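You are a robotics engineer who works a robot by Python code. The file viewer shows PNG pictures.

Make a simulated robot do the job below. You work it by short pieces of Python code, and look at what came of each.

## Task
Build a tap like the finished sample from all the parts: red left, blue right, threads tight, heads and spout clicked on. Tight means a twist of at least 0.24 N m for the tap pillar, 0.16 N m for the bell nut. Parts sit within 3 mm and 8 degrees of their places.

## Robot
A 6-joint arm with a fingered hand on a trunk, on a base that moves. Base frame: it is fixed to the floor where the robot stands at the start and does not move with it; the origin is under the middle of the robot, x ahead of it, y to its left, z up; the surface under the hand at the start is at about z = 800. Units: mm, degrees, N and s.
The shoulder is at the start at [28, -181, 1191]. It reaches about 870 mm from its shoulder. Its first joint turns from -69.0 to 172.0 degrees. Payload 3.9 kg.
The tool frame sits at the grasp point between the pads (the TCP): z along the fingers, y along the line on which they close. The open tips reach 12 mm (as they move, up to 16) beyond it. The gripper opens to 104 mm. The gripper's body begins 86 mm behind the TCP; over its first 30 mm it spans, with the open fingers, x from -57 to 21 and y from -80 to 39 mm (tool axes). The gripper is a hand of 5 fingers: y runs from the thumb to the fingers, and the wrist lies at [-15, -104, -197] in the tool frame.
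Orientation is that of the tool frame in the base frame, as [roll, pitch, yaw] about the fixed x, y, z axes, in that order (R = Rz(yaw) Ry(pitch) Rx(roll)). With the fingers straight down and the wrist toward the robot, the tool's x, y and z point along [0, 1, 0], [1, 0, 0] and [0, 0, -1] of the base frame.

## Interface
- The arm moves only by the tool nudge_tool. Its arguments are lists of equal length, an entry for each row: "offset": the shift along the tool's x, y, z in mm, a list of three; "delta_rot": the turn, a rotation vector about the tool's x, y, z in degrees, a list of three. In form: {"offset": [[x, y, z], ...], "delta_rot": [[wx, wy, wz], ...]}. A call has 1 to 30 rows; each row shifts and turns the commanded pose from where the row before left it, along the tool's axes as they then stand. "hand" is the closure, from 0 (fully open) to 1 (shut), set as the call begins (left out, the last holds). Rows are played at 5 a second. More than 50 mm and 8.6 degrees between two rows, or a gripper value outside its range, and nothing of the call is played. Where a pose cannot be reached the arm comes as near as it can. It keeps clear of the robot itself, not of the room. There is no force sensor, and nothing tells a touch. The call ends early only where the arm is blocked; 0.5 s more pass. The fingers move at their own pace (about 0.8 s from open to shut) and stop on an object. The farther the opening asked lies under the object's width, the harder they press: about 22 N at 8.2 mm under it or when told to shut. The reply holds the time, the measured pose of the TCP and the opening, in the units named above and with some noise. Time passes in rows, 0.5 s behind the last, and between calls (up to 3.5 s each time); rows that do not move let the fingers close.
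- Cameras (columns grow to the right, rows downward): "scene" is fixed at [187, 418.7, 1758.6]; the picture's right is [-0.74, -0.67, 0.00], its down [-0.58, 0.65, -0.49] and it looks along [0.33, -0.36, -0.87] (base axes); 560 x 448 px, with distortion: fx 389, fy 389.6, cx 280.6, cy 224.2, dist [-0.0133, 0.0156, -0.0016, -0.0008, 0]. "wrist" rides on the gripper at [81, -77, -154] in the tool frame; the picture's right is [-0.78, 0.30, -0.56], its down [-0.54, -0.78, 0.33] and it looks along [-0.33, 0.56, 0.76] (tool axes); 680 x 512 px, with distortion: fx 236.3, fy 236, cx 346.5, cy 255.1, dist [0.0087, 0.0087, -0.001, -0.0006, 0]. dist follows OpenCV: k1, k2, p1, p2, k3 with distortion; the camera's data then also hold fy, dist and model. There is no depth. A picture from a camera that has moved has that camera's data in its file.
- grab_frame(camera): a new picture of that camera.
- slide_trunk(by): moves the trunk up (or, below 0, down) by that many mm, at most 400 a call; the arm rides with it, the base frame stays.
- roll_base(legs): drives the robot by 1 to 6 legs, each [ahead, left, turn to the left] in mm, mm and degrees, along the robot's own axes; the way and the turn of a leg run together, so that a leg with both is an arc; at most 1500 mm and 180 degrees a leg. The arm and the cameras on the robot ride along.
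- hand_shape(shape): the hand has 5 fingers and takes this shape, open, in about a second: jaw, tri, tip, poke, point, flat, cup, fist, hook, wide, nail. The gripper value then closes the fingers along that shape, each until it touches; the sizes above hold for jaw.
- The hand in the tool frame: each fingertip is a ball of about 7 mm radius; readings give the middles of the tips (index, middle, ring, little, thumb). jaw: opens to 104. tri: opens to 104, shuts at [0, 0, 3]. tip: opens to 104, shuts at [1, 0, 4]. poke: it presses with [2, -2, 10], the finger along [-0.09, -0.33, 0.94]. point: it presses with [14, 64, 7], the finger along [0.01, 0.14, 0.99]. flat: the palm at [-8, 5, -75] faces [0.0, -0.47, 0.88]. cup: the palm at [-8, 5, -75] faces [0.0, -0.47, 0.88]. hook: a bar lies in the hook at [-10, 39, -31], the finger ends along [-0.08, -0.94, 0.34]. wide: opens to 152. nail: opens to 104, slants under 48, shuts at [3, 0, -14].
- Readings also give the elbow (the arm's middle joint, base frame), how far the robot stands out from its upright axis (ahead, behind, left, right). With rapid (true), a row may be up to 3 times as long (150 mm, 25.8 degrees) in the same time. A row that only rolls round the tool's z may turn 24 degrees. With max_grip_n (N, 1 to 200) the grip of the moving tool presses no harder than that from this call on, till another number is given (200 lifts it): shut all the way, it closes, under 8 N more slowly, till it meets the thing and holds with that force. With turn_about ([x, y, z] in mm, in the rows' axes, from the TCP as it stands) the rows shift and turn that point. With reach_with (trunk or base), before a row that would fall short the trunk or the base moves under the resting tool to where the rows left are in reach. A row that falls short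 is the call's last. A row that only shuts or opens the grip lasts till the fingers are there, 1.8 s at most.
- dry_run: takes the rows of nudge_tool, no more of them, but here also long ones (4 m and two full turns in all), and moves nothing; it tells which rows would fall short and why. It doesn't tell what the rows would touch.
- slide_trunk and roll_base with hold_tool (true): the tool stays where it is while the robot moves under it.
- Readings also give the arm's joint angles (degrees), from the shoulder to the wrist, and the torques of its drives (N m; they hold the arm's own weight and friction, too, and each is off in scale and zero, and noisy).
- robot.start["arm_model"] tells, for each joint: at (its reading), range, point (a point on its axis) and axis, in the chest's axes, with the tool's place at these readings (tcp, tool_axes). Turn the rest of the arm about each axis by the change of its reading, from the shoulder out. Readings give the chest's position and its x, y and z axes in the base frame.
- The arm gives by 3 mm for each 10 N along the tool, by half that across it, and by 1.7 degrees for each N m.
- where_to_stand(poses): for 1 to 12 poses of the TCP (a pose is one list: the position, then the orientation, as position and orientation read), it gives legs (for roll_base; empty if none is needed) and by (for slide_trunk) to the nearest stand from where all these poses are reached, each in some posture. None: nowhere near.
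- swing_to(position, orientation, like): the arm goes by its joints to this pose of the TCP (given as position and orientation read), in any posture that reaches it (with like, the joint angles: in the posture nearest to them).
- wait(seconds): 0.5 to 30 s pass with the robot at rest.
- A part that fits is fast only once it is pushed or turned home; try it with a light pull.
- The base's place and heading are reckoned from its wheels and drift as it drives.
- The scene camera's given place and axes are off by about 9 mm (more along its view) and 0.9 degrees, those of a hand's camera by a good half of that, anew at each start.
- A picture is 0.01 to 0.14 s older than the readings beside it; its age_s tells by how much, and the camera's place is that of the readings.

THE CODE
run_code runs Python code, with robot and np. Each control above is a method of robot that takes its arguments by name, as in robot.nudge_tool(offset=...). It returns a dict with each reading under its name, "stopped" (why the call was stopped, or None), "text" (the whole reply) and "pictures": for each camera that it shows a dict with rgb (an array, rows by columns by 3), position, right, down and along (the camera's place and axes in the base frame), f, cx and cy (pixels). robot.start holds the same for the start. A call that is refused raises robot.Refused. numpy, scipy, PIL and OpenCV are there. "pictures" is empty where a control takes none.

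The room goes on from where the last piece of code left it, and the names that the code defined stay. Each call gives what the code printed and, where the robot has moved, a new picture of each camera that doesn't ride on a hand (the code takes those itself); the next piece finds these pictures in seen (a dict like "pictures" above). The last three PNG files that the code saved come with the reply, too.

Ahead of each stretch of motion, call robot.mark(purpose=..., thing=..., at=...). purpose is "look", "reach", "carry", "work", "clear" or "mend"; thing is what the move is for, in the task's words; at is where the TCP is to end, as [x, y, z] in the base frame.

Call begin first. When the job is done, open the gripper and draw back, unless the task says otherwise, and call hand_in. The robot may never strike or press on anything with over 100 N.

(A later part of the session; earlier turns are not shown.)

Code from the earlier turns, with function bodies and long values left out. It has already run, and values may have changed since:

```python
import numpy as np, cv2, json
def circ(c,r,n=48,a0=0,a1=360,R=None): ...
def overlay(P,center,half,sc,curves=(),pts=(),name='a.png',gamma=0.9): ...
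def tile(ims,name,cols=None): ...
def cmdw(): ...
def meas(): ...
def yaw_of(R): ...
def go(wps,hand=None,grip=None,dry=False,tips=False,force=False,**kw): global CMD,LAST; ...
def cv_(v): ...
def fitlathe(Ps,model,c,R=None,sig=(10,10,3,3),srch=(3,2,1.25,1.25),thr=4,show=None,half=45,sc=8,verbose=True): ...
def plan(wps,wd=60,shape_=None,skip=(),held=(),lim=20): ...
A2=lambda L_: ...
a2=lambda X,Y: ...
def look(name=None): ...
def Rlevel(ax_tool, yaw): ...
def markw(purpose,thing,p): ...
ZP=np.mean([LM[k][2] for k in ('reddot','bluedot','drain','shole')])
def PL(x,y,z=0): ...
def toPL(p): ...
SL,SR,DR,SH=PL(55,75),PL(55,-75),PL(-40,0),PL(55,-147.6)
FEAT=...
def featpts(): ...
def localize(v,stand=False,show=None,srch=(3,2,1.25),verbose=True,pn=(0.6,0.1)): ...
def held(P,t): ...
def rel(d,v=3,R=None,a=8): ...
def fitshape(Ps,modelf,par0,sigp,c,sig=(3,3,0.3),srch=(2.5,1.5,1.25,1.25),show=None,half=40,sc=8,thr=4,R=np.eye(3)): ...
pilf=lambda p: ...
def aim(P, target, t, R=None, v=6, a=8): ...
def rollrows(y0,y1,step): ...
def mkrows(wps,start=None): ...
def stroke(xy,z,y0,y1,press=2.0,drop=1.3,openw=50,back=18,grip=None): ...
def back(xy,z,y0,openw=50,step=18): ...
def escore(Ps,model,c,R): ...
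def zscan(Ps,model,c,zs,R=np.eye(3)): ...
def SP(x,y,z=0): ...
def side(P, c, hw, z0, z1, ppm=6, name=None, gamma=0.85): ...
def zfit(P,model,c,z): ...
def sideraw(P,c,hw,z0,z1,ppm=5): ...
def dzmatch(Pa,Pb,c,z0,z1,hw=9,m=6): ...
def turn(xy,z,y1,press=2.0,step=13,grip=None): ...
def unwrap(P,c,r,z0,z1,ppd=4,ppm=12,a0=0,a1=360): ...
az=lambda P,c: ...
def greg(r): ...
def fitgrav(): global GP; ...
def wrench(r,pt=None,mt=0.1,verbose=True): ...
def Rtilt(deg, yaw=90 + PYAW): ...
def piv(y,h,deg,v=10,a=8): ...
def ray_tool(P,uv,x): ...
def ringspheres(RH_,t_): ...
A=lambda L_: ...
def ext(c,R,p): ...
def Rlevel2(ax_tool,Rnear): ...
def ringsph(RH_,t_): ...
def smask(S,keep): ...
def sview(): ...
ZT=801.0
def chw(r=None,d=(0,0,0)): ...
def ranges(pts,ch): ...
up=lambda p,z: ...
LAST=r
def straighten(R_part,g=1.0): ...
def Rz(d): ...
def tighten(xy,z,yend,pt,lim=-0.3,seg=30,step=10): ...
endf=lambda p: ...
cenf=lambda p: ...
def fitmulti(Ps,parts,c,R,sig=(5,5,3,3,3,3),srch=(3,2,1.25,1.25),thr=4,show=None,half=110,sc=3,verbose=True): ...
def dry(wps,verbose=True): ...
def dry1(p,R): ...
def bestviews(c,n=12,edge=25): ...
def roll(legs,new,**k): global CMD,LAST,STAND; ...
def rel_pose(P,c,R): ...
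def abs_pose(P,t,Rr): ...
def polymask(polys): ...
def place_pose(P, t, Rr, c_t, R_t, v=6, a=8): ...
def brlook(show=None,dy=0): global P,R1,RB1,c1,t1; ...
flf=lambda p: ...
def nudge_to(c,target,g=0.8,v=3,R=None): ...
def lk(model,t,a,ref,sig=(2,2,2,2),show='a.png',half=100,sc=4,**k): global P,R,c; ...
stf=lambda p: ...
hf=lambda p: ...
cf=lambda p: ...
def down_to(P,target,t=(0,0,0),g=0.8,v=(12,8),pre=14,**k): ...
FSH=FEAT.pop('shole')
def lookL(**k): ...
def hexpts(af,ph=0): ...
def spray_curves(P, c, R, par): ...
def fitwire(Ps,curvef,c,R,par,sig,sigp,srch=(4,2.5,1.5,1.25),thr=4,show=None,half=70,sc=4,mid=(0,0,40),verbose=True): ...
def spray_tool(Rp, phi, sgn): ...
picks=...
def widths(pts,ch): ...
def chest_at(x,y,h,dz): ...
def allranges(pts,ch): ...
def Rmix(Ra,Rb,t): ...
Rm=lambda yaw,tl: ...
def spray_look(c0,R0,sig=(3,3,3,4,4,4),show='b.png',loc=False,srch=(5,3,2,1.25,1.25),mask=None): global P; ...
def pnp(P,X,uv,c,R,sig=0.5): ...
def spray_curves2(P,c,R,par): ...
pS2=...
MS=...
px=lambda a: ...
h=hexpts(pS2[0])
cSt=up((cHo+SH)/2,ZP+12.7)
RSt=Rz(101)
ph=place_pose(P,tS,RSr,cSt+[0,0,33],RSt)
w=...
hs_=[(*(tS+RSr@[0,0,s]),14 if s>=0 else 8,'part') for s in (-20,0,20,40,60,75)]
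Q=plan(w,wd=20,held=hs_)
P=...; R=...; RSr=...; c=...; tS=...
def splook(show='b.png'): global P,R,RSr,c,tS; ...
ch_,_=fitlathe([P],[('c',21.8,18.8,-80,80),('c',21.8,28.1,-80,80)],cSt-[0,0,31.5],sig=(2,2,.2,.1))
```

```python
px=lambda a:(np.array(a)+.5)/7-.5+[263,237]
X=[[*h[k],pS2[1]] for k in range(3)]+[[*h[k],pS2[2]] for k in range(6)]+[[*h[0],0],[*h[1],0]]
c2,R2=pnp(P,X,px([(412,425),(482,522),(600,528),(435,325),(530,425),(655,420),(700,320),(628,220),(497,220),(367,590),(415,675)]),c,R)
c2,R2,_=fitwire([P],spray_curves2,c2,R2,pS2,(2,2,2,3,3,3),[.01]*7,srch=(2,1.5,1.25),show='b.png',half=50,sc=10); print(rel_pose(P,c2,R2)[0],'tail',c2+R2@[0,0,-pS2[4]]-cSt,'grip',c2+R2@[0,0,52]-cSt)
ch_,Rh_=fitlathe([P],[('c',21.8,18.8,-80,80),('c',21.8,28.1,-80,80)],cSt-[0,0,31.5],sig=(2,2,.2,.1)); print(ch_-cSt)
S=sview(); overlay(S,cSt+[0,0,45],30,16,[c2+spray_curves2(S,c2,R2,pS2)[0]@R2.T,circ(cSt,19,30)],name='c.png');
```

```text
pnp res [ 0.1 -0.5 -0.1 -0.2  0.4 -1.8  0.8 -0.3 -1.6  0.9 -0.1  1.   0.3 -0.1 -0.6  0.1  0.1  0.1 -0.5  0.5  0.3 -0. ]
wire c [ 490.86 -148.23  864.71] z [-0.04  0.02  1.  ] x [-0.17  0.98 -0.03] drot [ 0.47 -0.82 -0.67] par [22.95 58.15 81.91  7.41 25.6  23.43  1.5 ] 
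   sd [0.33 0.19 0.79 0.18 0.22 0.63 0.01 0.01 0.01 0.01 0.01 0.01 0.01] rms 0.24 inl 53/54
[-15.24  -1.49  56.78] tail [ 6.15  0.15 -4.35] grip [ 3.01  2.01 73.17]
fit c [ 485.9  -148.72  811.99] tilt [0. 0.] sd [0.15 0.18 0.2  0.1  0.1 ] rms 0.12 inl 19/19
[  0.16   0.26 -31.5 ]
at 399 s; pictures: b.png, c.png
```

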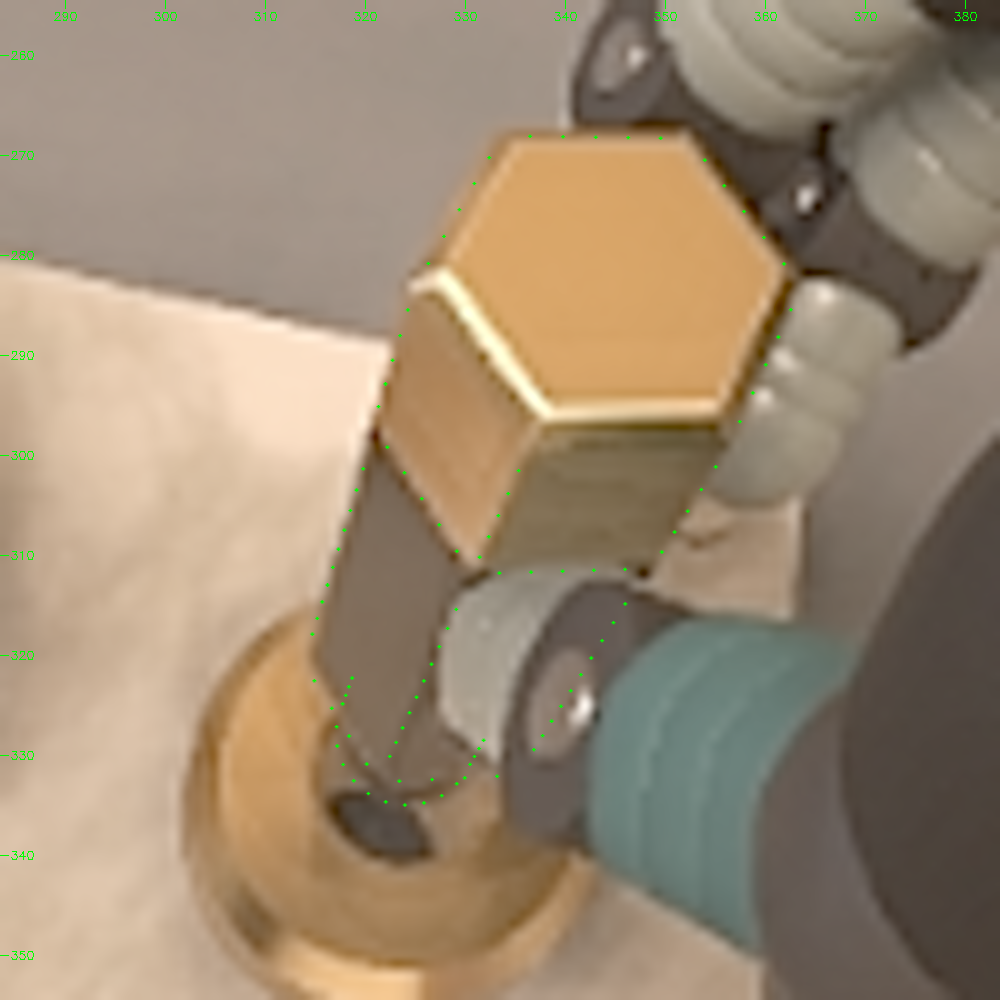

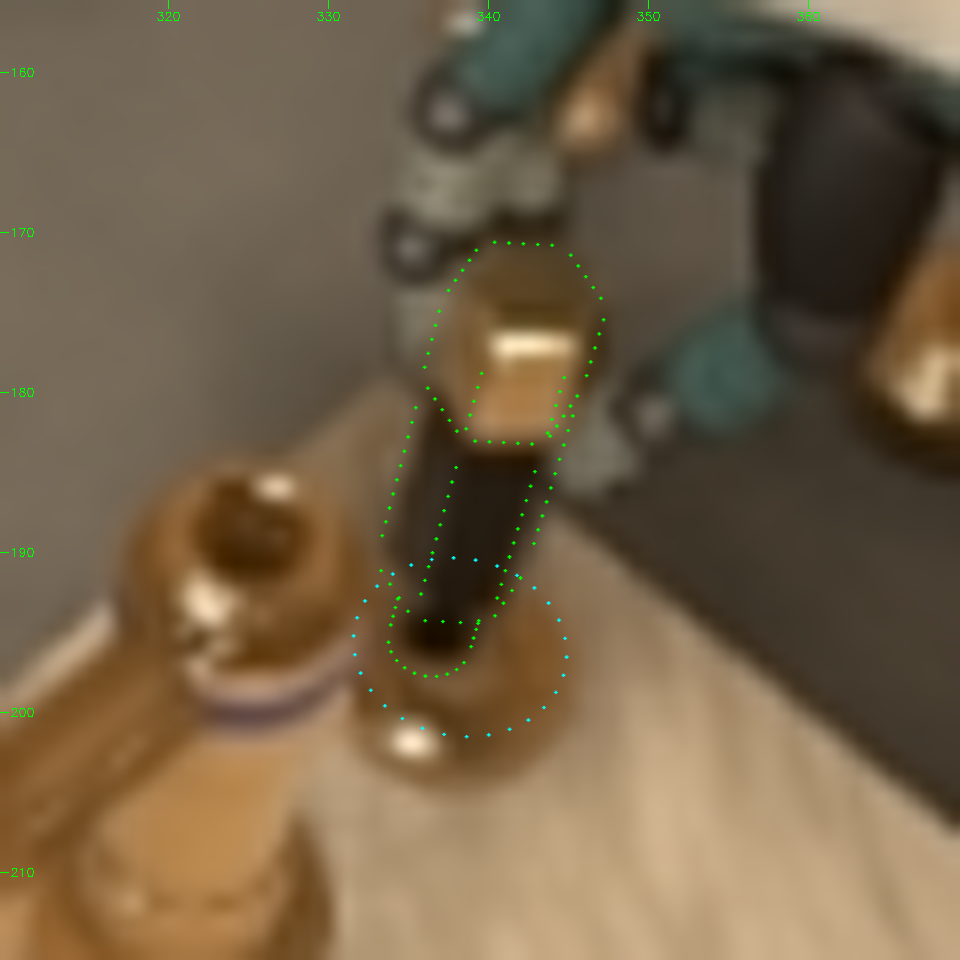

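```python
ray_=(P['position']-c2); ray_/=ray_[2]; c2=c2+ray_*3.5; print(ray_,'tail',c2+R2@[0,0,-pS2[4]]-cSt)
tS,RSr=rel_pose(P,c2,R2); markw('mend','side spray',up(SH,ZP+66))
a=place_pose(P,tS,RSr,cSt+[0.3,0,pS2[4]+2],Rz(100),2.5,1.5)
go([rel([0,0,8],8),(a[0]+[0,0,6],a[1],2.5,1.5)],tips=True)
def spray_curves3(P,c,R,par):
    X,T=spray_curves2(P,c,R,par); k=X[:,2]>-1; return X[k],T[k]
P=lookL(); P['mask']=MS
c,R,_=fitwire([P],spray_curves3,*abs_pose(P,tS,RSr),pS2,(2,2,.7,3,3,3),[.01]*7,srch=(4,2.5,1.5,1.25)); print('tail',c+R@[0,0,-pS2[4]]-cSt,rel_pose(P,c,R)[0])
S=sview(); tile([overlay(P,c+R@[0,0,40],50,9,[c+spray_curves2(P,c,R,pS2)[0]@R.T,circ(cSt,9.9,30)],name=None,gamma=.6),overlay(S,cSt+[0,0,45],25,18,[c+spray_curves2(S,c,R,pS2)[0]@R.T,circ(cSt,19,30)],name=None)],'b.png',2)
```

```text
[-0.38  0.13  1.  ] tail [ 4.83  0.61 -0.85]
t 399.5 pos [ 486.07 -157.96  926.4 ] yaw 76.7 dev [1.38 1.53 6.06] rdev [ 0.15 -0.15 -0.17] w 12.6 stop None
   q [-2.1, 66.3, 0.0, 95.9, 73.8, -46.0, 23.1] tau [9.09, 16.73, 0.29, 2.52, -0.65, 0.85, -0.07]
   tips [[9.2, 15.2, 4.0], [-7.4, 8.1, 4.4], [-24.4, -5.2, -65.2], [-37.0, -5.8, -70.5], [2.5, -16.7, 2.6]]
W124
loc W124 [-1.4   0.57 -0.57  0.06 -0.13  0.03]  rms 0.22 inl 126/127 ['reddot', 'bluedot', 'smp_red', 'smp_blue', 'eF', 'eR']
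wire c [ 484.51 -144.65  870.31] z [ 0.03 -0.09  1.  ] x [-0.12  0.99  0.09] drot [ 4.94  1.64 -2.98] par [22.95 58.15 81.91  7.41 25.6  23.43  1.5 ] 
   sd [0.29 0.27 0.6  0.23 0.27 0.73 0.01 0.01 0.01 0.01 0.01 0.01 0.01] rms 0.30 inl 34/44
tail [-2.07  6.56  1.34] [-10.24  -4.78  55.4 ]
at 400 s; pictures: scene, b.png
```

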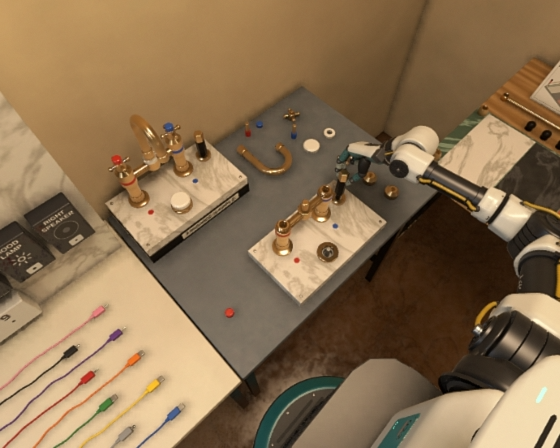

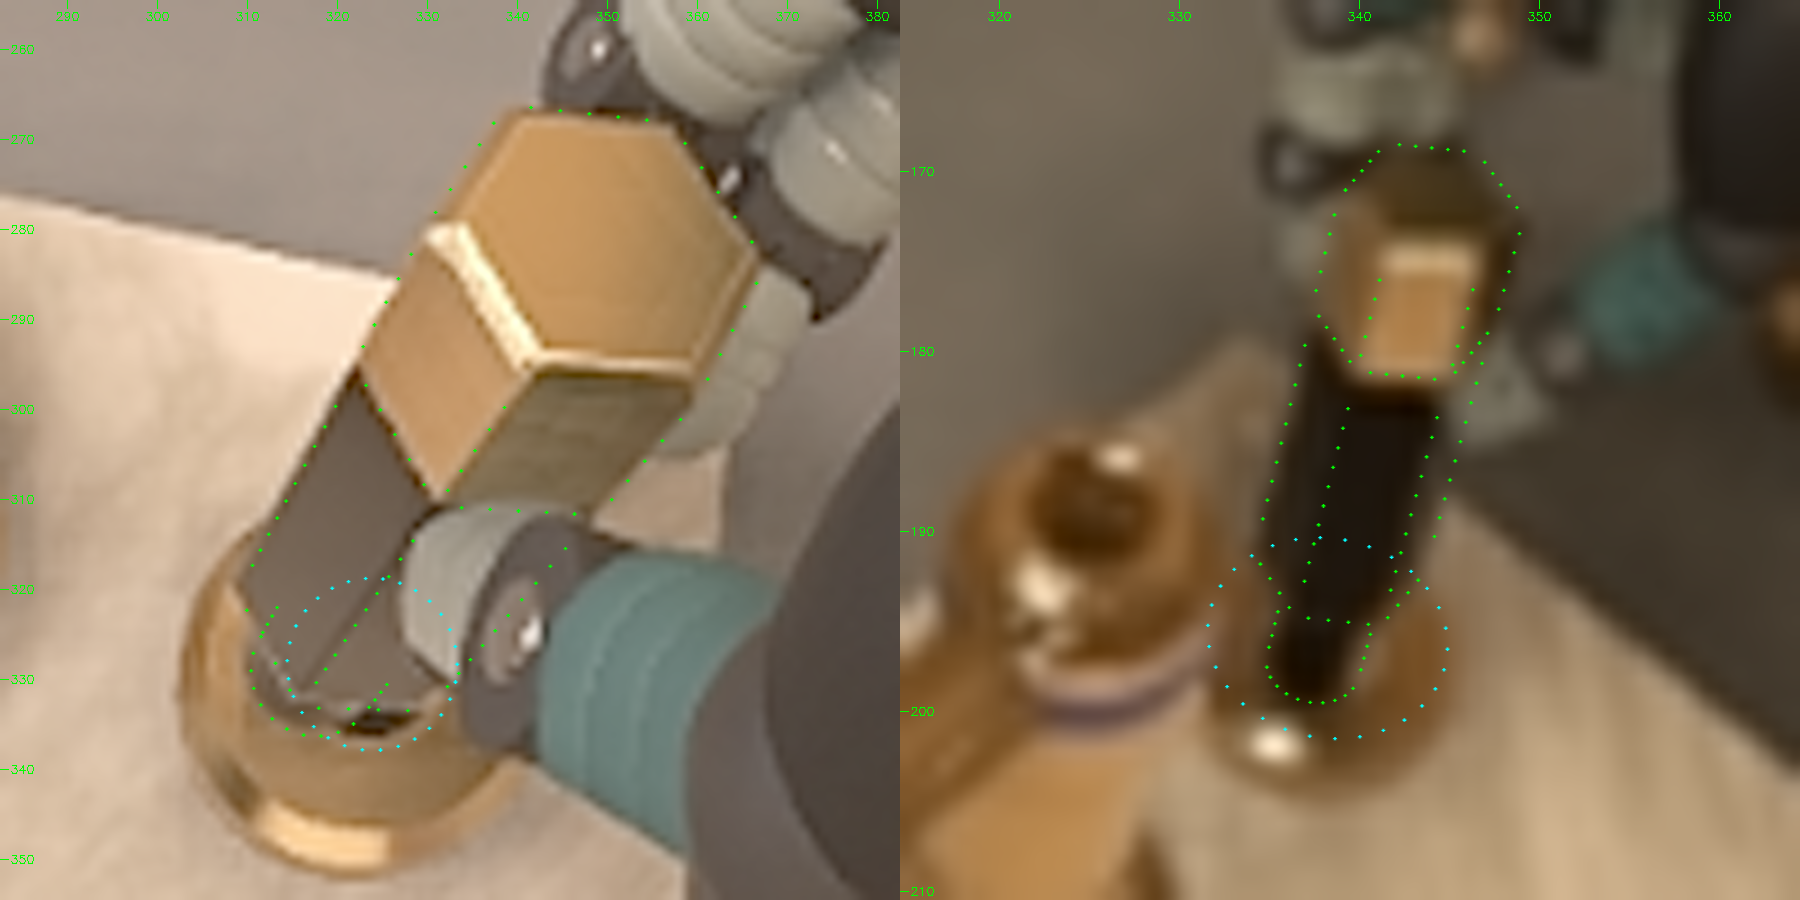

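```python
c,R,_=fitwire([P],spray_curves3,c+[0.7,0,0],R,pS2,(2,2,.7,3,3,3),[.01]*7,srch=(2,1.5,1.25)); print('tail',c+R@[0,0,-pS2[4]]-cSt)
tS,RSr=rel_pose(P,c,R)
go([place_pose(P,tS,RSr,cSt+[0,0,pS2[4]+2],Rz(99),2.5,2)],tips=True)
def splook2():
    global P,c,R,tS,RSr,S
    P=lookL(); P['mask']=MS
    c,R,_=fitwire([P],spray_curves3,*abs_pose(P,tS,RSr),pS2,(2,2,.7,3,3,3),[.01]*7,srch=(4,2.5,1.5,1.25)); tS,RSr=rel_pose(P,c,R); print('tail',c+R@[0,0,-pS2[4]]-cSt,tS)
    S=sview(); tile([overlay(P,c+R@[0,0,40],50,9,[c+spray_curves2(P,c,R,pS2)[0]@R.T,circ(cSt,9.9,30)],name=None,gamma=.6),overlay(S,cSt+[0,0,45],25,18,[c+spray_curves2(S,c,R,pS2)[0]@R.T,circ(cSt,19,30)],name=None)],'b.png',2)
splook2()
```

```text
wire c [ 484.55 -144.58  870.04] z [ 0.04 -0.09  0.99] x [-0.11  0.99  0.09] drot [ 0.17  0.12 -0.24] par [22.95 58.15 81.91  7.41 25.6  23.43  1.5 ] 
   sd [0.28 0.27 0.58 0.23 0.27 0.67 0.01 0.01 0.01 0.01 0.01 0.01 0.01] rms 0.20 inl 36/43
tail [-2.08  6.72  1.07]
t 400.7 pos [ 484.76 -158.95  927.4 ] yaw 80.5 dev [ 0.47 -0.06  5.07] rdev [0.2  0.01 0.12] w 12.7 stop None
   q [-4.7, 67.6, 0.0, 98.3, 70.2, -43.0, 22.3] tau [8.42, 16.41, 0.29, 2.44, -0.72, 0.97, -0.07]
   tips [[9.2, 15.2, 4.0], [-9.0, 8.4, 4.1], [-24.4, -5.2, -65.2], [-37.0, -5.8, -70.5], [1.6, -17.2, 2.1]]
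W125
loc W125 [-0.95  0.32 -0.32  0.06 -0.07 -0.04]  rms 0.17 inl 125/129 ['reddot', 'bluedot', 'smp_red', 'smp_blue', 'eF', 'eR']
wire c [ 485.46 -148.82  870.36] z [-0.01 -0.02  1.  ] x [-0.16  0.99  0.02] drot [ 0.94 -0.7  -0.13] par [22.95 58.15 81.91  7.41 25.6  23.43  1.5 ] 
   sd [0.32 0.27 0.57 0.26 0.3  0.87 0.01 0.01 0.01 0.01 0.01 0.01 0.01] rms 0.26 inl 38/44
tail [-0.1   0.67  1.28] [-9.42 -4.21 56.34]
at 401 s; pictures: scene, b.png
```

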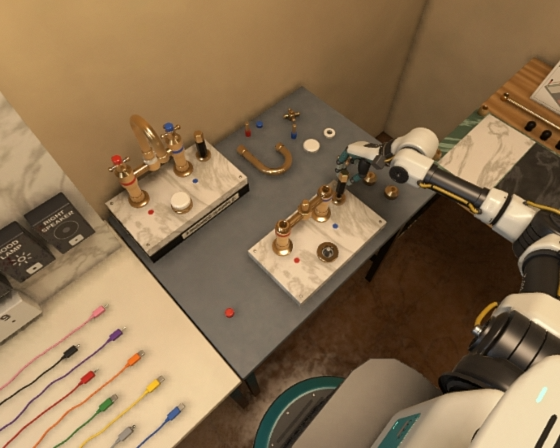

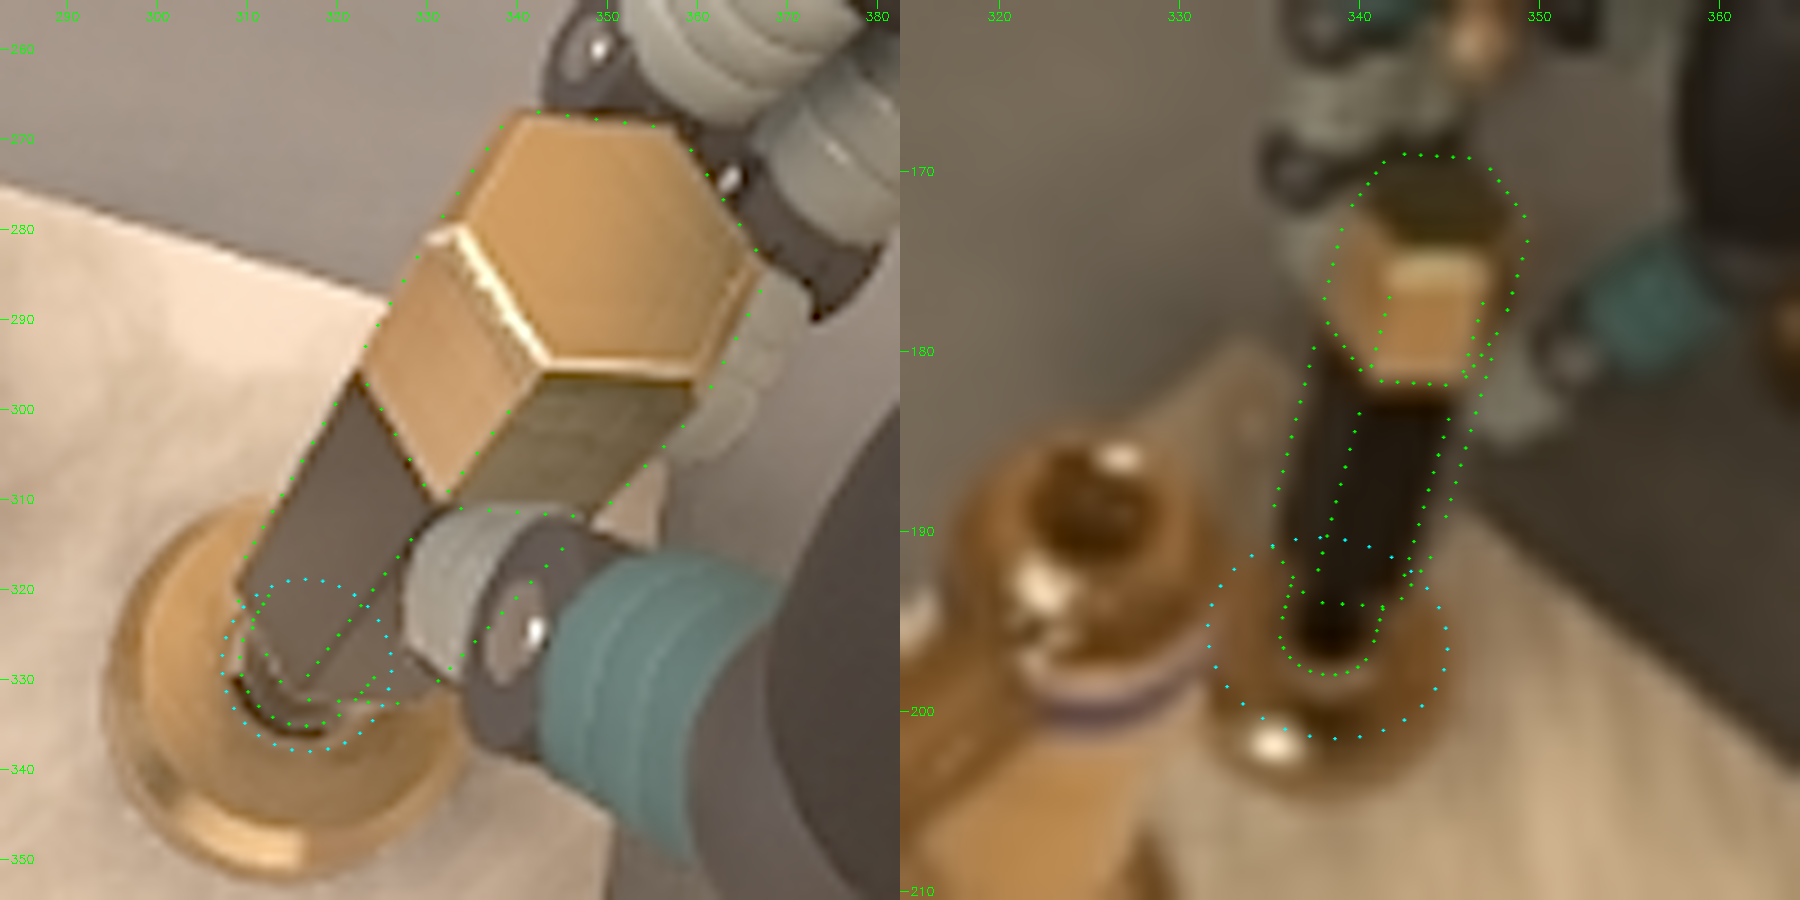

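```python
markw('carry','side spray',up(SH,ZP+68))
go([rel([0,-0.4,-10],2.5)],tips=True); x=wrench(LAST); print(meas()[0]-cmdw()[0])
if x[2]>-5:
    go([rel([0,-0.3,-18],4)],tips=True); wrench(LAST)
splook2()
```

```text
t 402.0 pos [ 484.47 -157.55  917.5 ] yaw 80.4 dev [0.18 1.75 5.17] rdev [0.42 0.07 0.05] w 13.4 stop None
   q [-3.8, 65.5, 0.0, 97.3, 69.4, -43.8, 20.9] tau [8.03, 16.72, 0.3, 2.68, -0.83, 1.06, -0.08]
   tips [[9.2, 15.2, 4.0], [-9.1, 8.9, 3.8], [-24.4, -5.2, -65.2], [-37.0, -5.8, -70.5], [-0.9, -16.0, 2.2]]
   F [-0.8 -0.8  1.6] M [ 0.05 -0.05  0.11] sd Mz 0.09 dtau [-0.76  1.69 -0.03 -0.05  0.17 -0.06]
[0.18 1.75 5.17]
t 403.9 pos [ 484.97 -157.35  899.6 ] yaw 80.5 dev [0.68 2.24 5.27] rdev [0.42 0.07 0.15] w 13.3 stop None
   q [-2.2, 61.4, 0.0, 95.2, 67.5, -45.2, 18.1] tau [9.26, 15.5, 0.28, 3.09, -0.93, 0.98, -0.07]
   tips [[9.2, 15.2, 4.0], [-9.2, 8.2, 3.1], [-24.4, -5.2, -65.2], [-37.0, -5.8, -70.5], [0.0, -15.9, 2.9]]
   F [-0.4 -1.   1.3] M [ 0.   -0.    0.06] sd Mz 0.09 dtau [ 0.38  0.76 -0.09 -0.19  0.1  -0.05]
W126
loc W126 [-0.96  0.8   0.56 -0.02 -0.03 -0.01]  rms 0.15 inl 98/103 ['bluedot', 'smp_red', 'smp_blue', 'eF', 'eR']
wire c [ 486.63 -149.96  843.25] z [-0.02 -0.    1.  ] x [-0.22  0.97 -0.  ] drot [-1.09 -0.69  3.71] par [22.95 58.15 81.91  7.41 25.6  23.43  1.5 ] 
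   sd [0.26 0.15 0.58 0.17 0.23 0.52 0.01 0.01 0.01 0.01 0.01 0.01 0.01] rms 0.17 inl 54/58
tail [  1.32  -0.93 -25.84] [-11.18  -3.38  55.9 ]
at 404 s; pictures: scene, b.png
```

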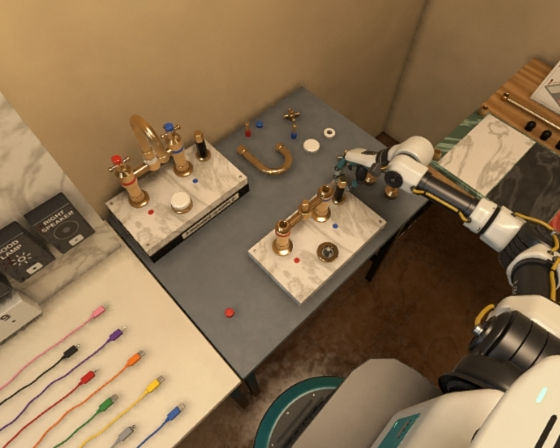

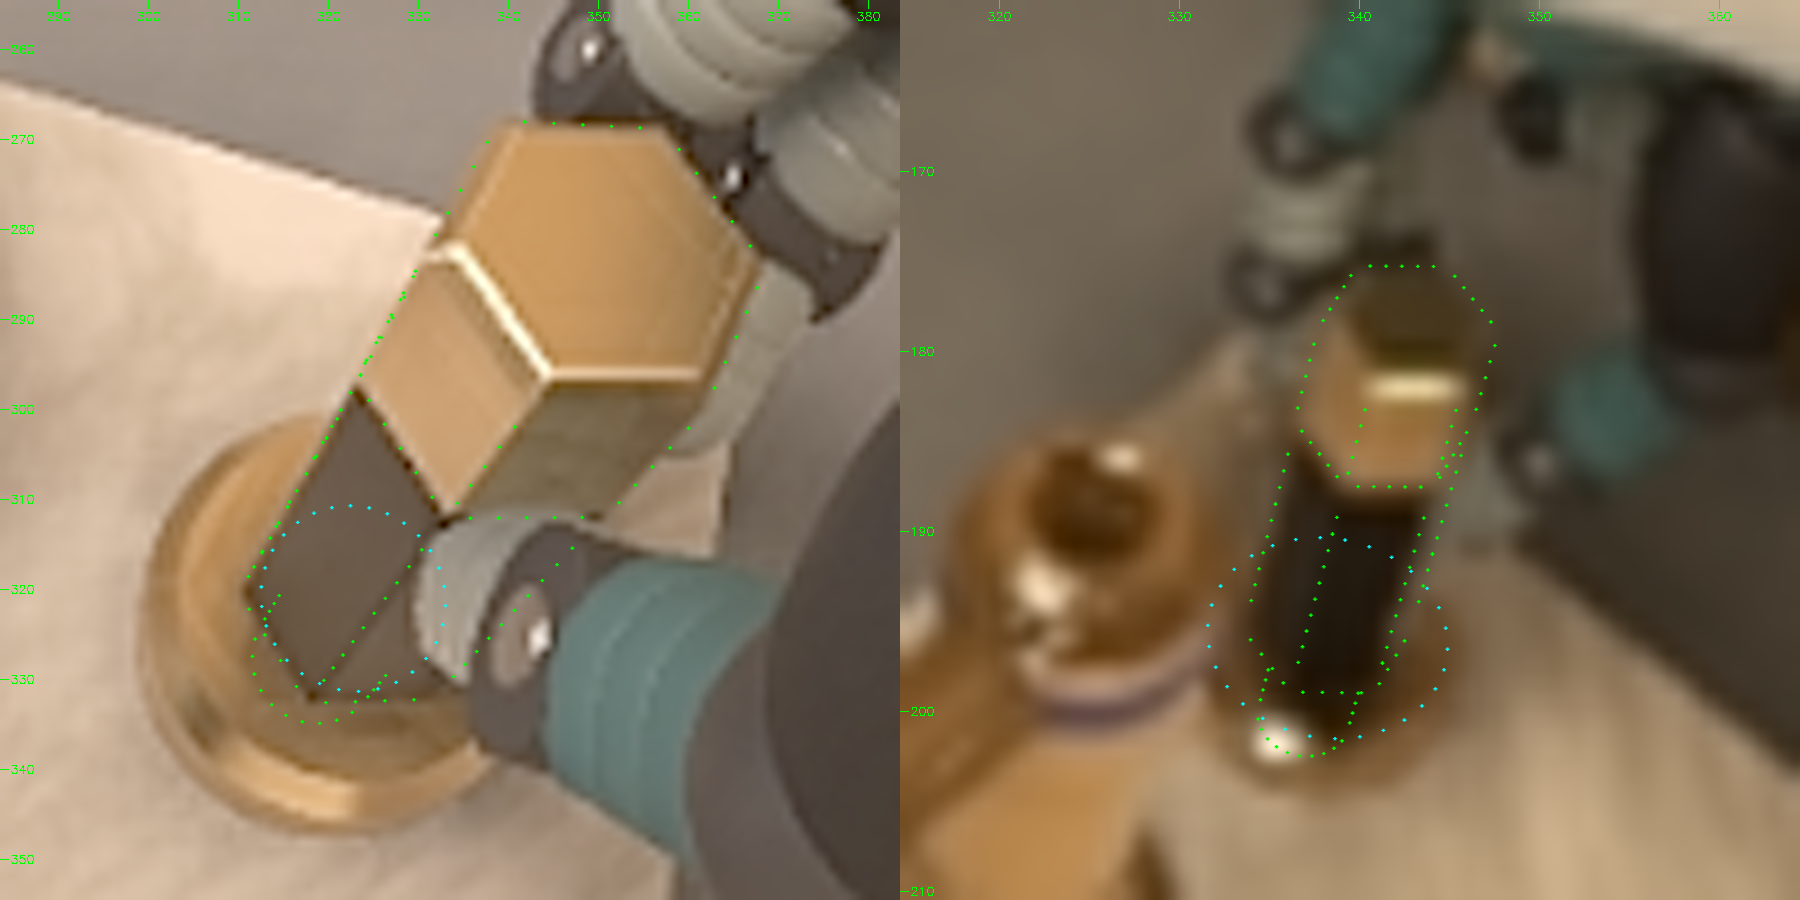

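```python
for k in ('redC','bluC','head1','head2','bell1','bell2','plug','ring','bcap'):
    print(k); bestviews(np.array(picks[k],float),7)
```

```text
redC
(323, 'W43', [279.0, 49.0], [620.0, -8.0, 992.0])
(350, 'W20', [244.0, 78.0], [584.0, -96.0, 1046.0])
(353, 'W54', [252.0, 109.0], [557.0, -101.0, 1007.0])
(354, 'W51', [298.0, 83.0], [558.0, -43.0, 981.0])
(354, 'W52', [298.0, 85.0], [560.0, -43.0, 982.0])
(357, 'W53', [298.0, 96.0], [561.0, -43.0, 993.0])
(358, 'W7', [393.0, 80.0], [666.0, 115.0, 960.0])
bluC
(274, 'W22', [362.0, 152.0], [583.0, -96.0, 992.0])
(275, 'W21', [362.0, 152.0], [583.0, -96.0, 993.0])
(296, 'W54', [366.0, 156.0], [557.0, -101.0, 1007.0])
(300, 'W45', [410.0, 137.0], [624.0, -9.0, 959.0])
(302, 'W44', [407.0, 136.0], [620.0, -8.0, 959.0])
(302, 'W46', [408.0, 136.0], [622.0, -9.0, 962.0])
(303, 'W47', [405.0, 140.0], [623.0, -9.0, 967.0])
head1
(325, 'W55', [378.0, 235.0], [370.0, -55.0, 924.0])
(330, 'W1', [220.0, 344.0], [522.0, -297.0, 1149.0])
(341, 'W56', [381.0, 244.0], [369.0, -35.0, 924.0])
(351, 'W57', [383.0, 249.0], [370.0, -22.0, 924.0])
(358, 'W114', [389.0, 260.0], [457.0, -49.0, 1060.0])
(369, 'W58', [400.0, 264.0], [373.0, -3.0, 939.0])
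(384, 'W59', [356.0, 265.0], [371.0, 32.0, 876.0])
head2
(354, 'W21', [372.0, 136.0], [583.0, -96.0, 993.0])
(354, 'W22', [372.0, 136.0], [583.0, -96.0, 992.0])
(375, 'W54', [373.0, 139.0], [557.0, -101.0, 1007.0])
(378, 'W45', [400.0, 116.0], [624.0, -9.0, 959.0])
(379, 'W46', [399.0, 115.0], [622.0, -9.0, 962.0])
(380, 'W44', [398.0, 115.0], [620.0, -8.0, 959.0])
(380, 'W47', [397.0, 119.0], [623.0, -9.0, 967.0])
bell1
(271, 'W55', [351.0, 297.0], [370.0, -55.0, 924.0])
(283, 'W22', [433.0, 440.0], [583.0, -96.0, 992.0])
(284, 'W21', [433.0, 440.0], [583.0, -96.0, 993.0])
(289, 'W56', [357.0, 304.0], [369.0, -35.0, 924.0])
(300, 'W57', [360.0, 309.0], [370.0, -22.0, 924.0])
(305, 'W126', [434.0, 370.0], [407.0, -114.0, 1061.0])
(320, 'W20', [392.0, 429.0], [584.0, -96.0, 1046.0])
bell2
(258, 'W55', [331.0, 372.0], [370.0, -55.0, 924.0])
(276, 'W56', [338.0, 375.0], [369.0, -35.0, 924.0])
(288, 'W57', [343.0, 377.0], [370.0, -22.0, 924.0])
(302, 'W126', [448.0, 467.0], [407.0, -114.0, 1061.0])
(306, 'W113', [454.0, 404.0], [455.0, -46.0, 992.0])
(312, 'W58', [369.0, 392.0], [373.0, -3.0, 939.0])
(316, 'W112', [440.0, 401.0], [455.0, -46.0, 1007.0])
plug
(264, 'W22', [362.0, 224.0], [583.0, -96.0, 992.0])
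(265, 'W21', [362.0, 223.0], [583.0, -96.0, 993.0])
(282, 'W54', [394.0, 216.0], [557.0, -101.0, 1007.0])
(299, 'W45', [416.0, 206.0], [624.0, -9.0, 959.0])
(300, 'W44', [414.0, 204.0], [620.0, -8.0, 959.0])
(300, 'W46', [415.0, 205.0], [622.0, -9.0, 962.0])
(302, 'W47', [412.0, 208.0], [623.0, -9.0, 967.0])
ring
(348, 'W20', [383.0, 251.0], [584.0, -96.0, 1046.0])
(359, 'W51', [492.0, 181.0], [558.0, -43.0, 981.0])
(360, 'W52', [493.0, 183.0], [560.0, -43.0, 982.0])
(365, 'W53', [487.0, 190.0], [561.0, -43.0, 993.0])
(370, 'W1', [307.0, 353.0], [522.0, -297.0, 1149.0])
(372, 'W50', [473.0, 196.0], [554.0, -47.0, 1010.0])
(406, 'W113', [429.0, 188.0], [455.0, -46.0, 992.0])
bcap
(350, 'W45', [327.0, 67.0], [624.0, -9.0, 959.0])
(352, 'W46', [326.0, 66.0], [622.0, -9.0, 962.0])
(353, 'W44', [324.0, 66.0], [620.0, -8.0, 959.0])
(353, 'W47', [323.0, 71.0], [623.0, -9.0, 967.0])
(356, 'W21', [298.0, 79.0], [583.0, -96.0, 993.0])
(356, 'W22', [298.0, 79.0], [583.0, -96.0, 992.0])
(368, 'W43', [309.0, 89.0], [620.0, -8.0, 992.0])
at 404 s; pictures: none, as the robot has not moved
```

```python
FEAT['shole']=FSH; FEAT['drain']=('c',DR.copy(),20.4)
for v in ('W43','W20','W54','W51','W22','W45','W55','W56','W44','W0','W4'): localize(v,srch=(5,3,2,1.25))
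FEAT.pop('shole'); FEAT.pop('drain')
def views(c,vs,half,sc,name,cols=None,gamma=.75): tile([overlay(cv_(v),np.array(c,float),half,sc,name=None,gamma=gamma) for v in vs],name,cols)
views((864,-160,828),('W43','W20','W54','W51','W112','W1'),32,8,'a.png',3)
views((566,-294,818),('W55','W1','W56','W114','W0','W4'),36,8,'b.png',3)
views((467,-284,815),('W55','W22','W126','W20','W1','W0'),32,8,'c.png',3)
```

```text
loc W43 [ 0.17  0.63 -0.11 -0.03 -0.    0.01]  rms 0.15 inl 54/57 ['eF', 'eR', 'shole']
loc W20 [ 0.45  1.68 -0.93 -0.23  0.04 -0.02]  rms 0.22 inl 53/60 ['eF', 'eR', 'sFR', 'shole']
loc W54 [-0.44  0.37 -0.34 -0.05  0.01  0.07]  rms 0.15 inl 34/39 ['eF', 'eR', 'shole']
loc W51 [ 0.19  0.36 -0.23 -0.03  0.01 -0.01]  rms 0.10 inl 13/14 ['eF']
loc W22 [-0.01  0.3  -0.46 -0.07  0.02  0.02]  rms 0.20 inl 34/38 ['eF', 'eR', 'sFR']
loc W45 [ 0.46  0.51 -0.38 -0.05  0.06 -0.03]  rms 0.14 inl 50/51 ['eF', 'eR', 'shole']
loc W55 [-0.01  1.89 -1.16 -0.1   0.08 -0.13]  rms 0.21 inl 100/110 ['bluedot', 'eF', 'eR', 'eN', 'sFR', 'shole']
loc W56 [ 0.29 -0.24 -1.47 -0.08  0.02  0.  ]  rms 0.16 inl 110/117 ['bluedot', 'eF', 'eR', 'eN', 'sFR', 'shole']
loc W44 [-0.08  0.59  0.02 -0.01 -0.04  0.01]  rms 0.18 inl 51/56 ['eF', 'shole']
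loc W0 [ 0.54 -0.46 -0.17 -0.01  0.    0.05]  rms 0.13 inl 276/282 ['reddot', 'bluedot', 'smp_blue', 'eF', 'eR', 'eN', 'eL', 'sFL', 'sFR', 'sNR', 'shole', 'drain']
loc W4 [ 0.5   0.61 -0.04 -0.01 -0.05  0.05]  rms 0.18 inl 82/85 ['bluedot', 'smp_blue', 'eF']
at 404 s; pictures: a.png, b.png, c.png
```

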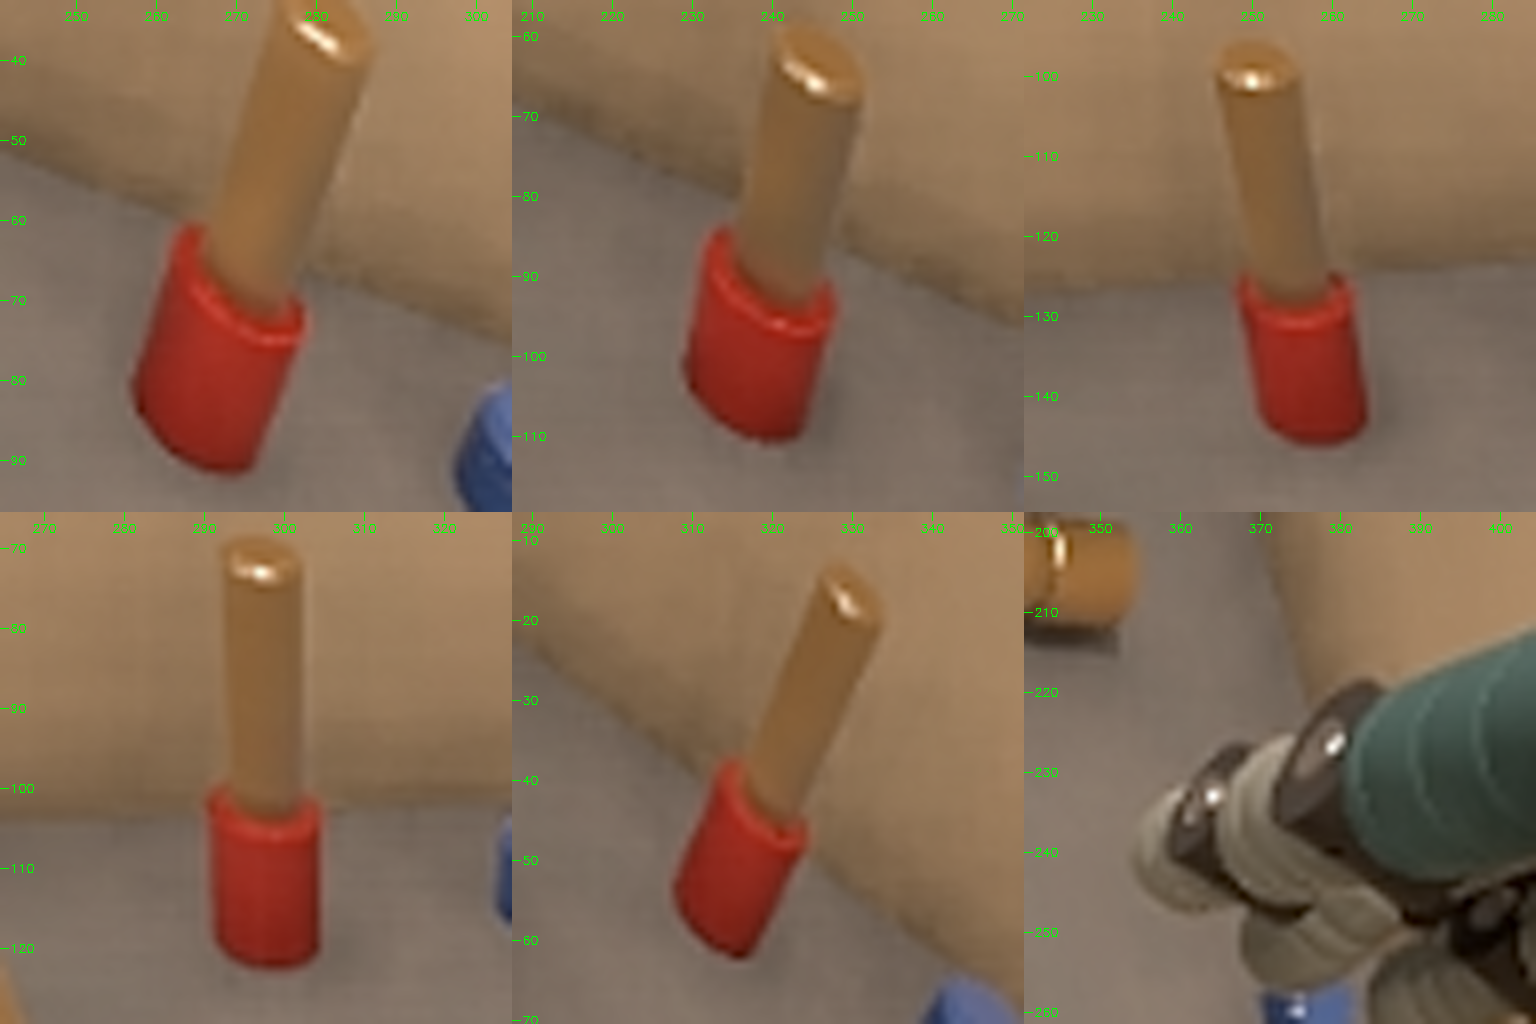

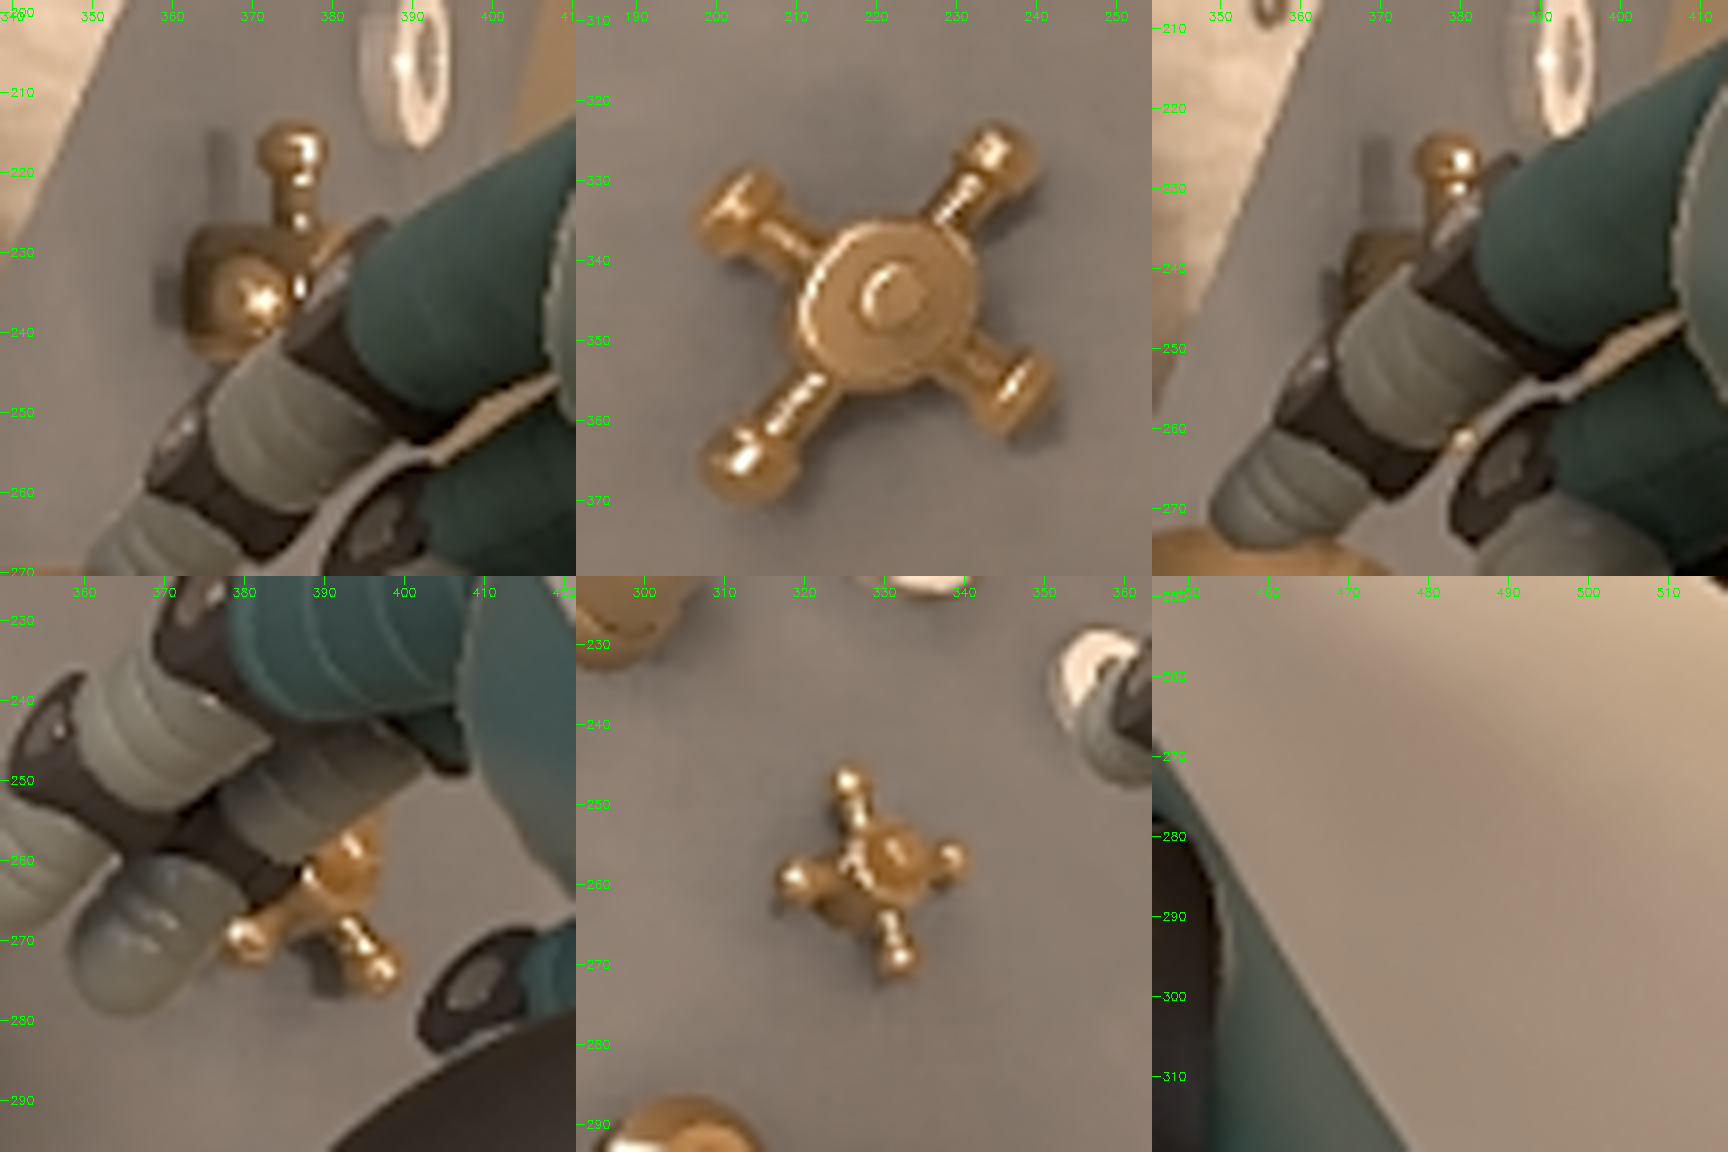

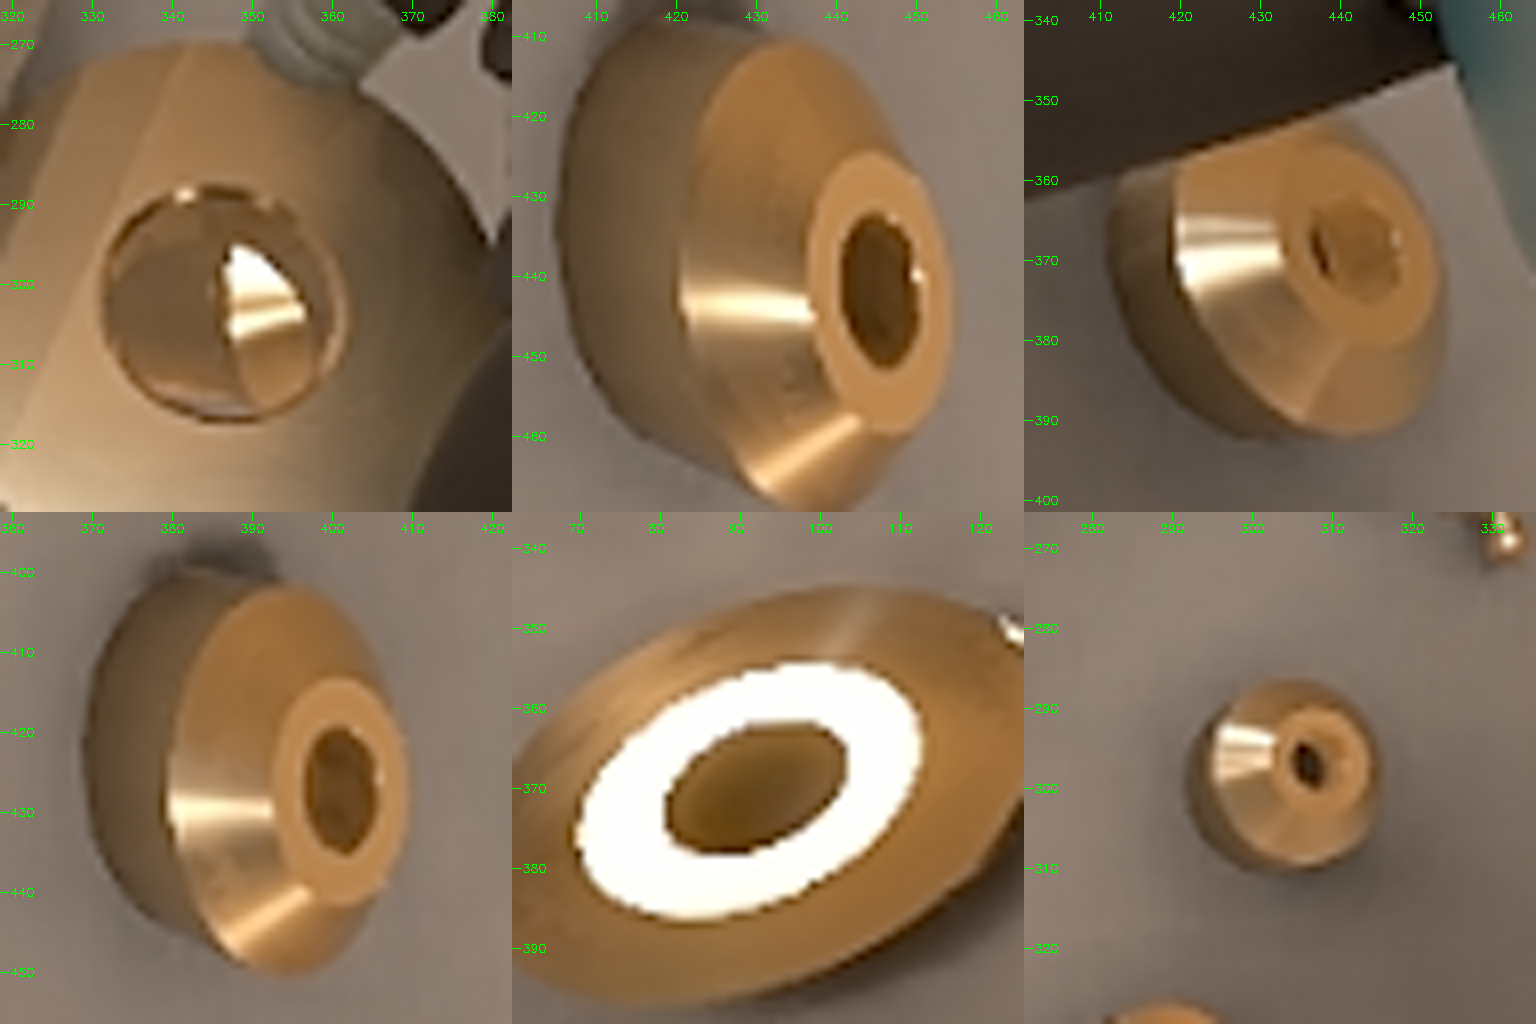

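```python
cv=lambda *a:[cv_(v) for v in a]
caf=lambda p:[('c',p[0],0,-70,70),('s',p[0],2,20,(1,-1)),('c',p[0],p[1],-80,80),('s',p[2],28,54,(1,-1)),('c',p[2]-.6,p[3],110,250),('c',p[2],p[1],-60,60)]
cRc,pRc=fitshape(cv('W43','W20','W54','W51','W112','W111'),caf,[8.5,22,5.5,57],[1,3,1,3],(866,-160,ZT),sig=(4,4,.5),srch=(4,3,2,1.25,1.25),show='a.png',half=32,sc=6)
cBc,pBc=fitshape(cv('W22','W54','W45','W112','W1','W80'),caf,[8.5,22,5.5,57],[1,3,1,3],(751,-256,ZT),sig=(4,4,.5),srch=(4,3,2,1.25,1.25),show='b.png',half=32,sc=6)
bef=lambda p:[('c',p[0],0,-70,70),('c',p[0],p[1],-100,100),('c',p[2],p[3],0,360),('c',p[4],p[3],0,360)]
cB1,pB1=fitshape(cv('W22','W126','W20','W1','W0','W112'),bef,[20.5,15,12,28,6.5],[1,3,2,3,1],(467,-284,ZT),sig=(3,3,.3),srch=(4,3,2,1.25,1.25),show='c.png',half=32,sc=6)
cB2,pB2=fitshape(cv('W55','W56','W126','W113','W0','W112'),bef,pB1,[.01]*5,(389,-288,ZT),sig=(3,3,.3),srch=(4,3,2,1.25,1.25))
```

```text
shape c [ 867.73 -160.81  800.41] par [ 8.81 21.22  5.83 55.01] sd [0.23 0.09 0.16 0.06 0.14 0.05 0.15] rms 0.26 inl 357/377
shape c [ 751.55 -256.43  801.6 ] par [ 8.8  21.72  5.99 54.53] sd [0.09 0.09 0.16 0.07 0.2  0.06 0.19] rms 0.26 inl 347/372
shape c [ 467.67 -284.96  801.21] par [20.94 18.12 12.08 27.16  6.61] sd [0.04 0.05 0.18 0.06 0.21 0.04 0.19 0.04] rms 0.23 inl 356/382
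shape c [ 388.96 -288.14  801.29] par [20.94 18.12 12.08 27.16  6.61] sd [0.04 0.09 0.07 0.01 0.01 0.01 0.01 0.01] rms 0.28 inl 446/477
at 404 s; pictures: a.png, b.png, c.png
```

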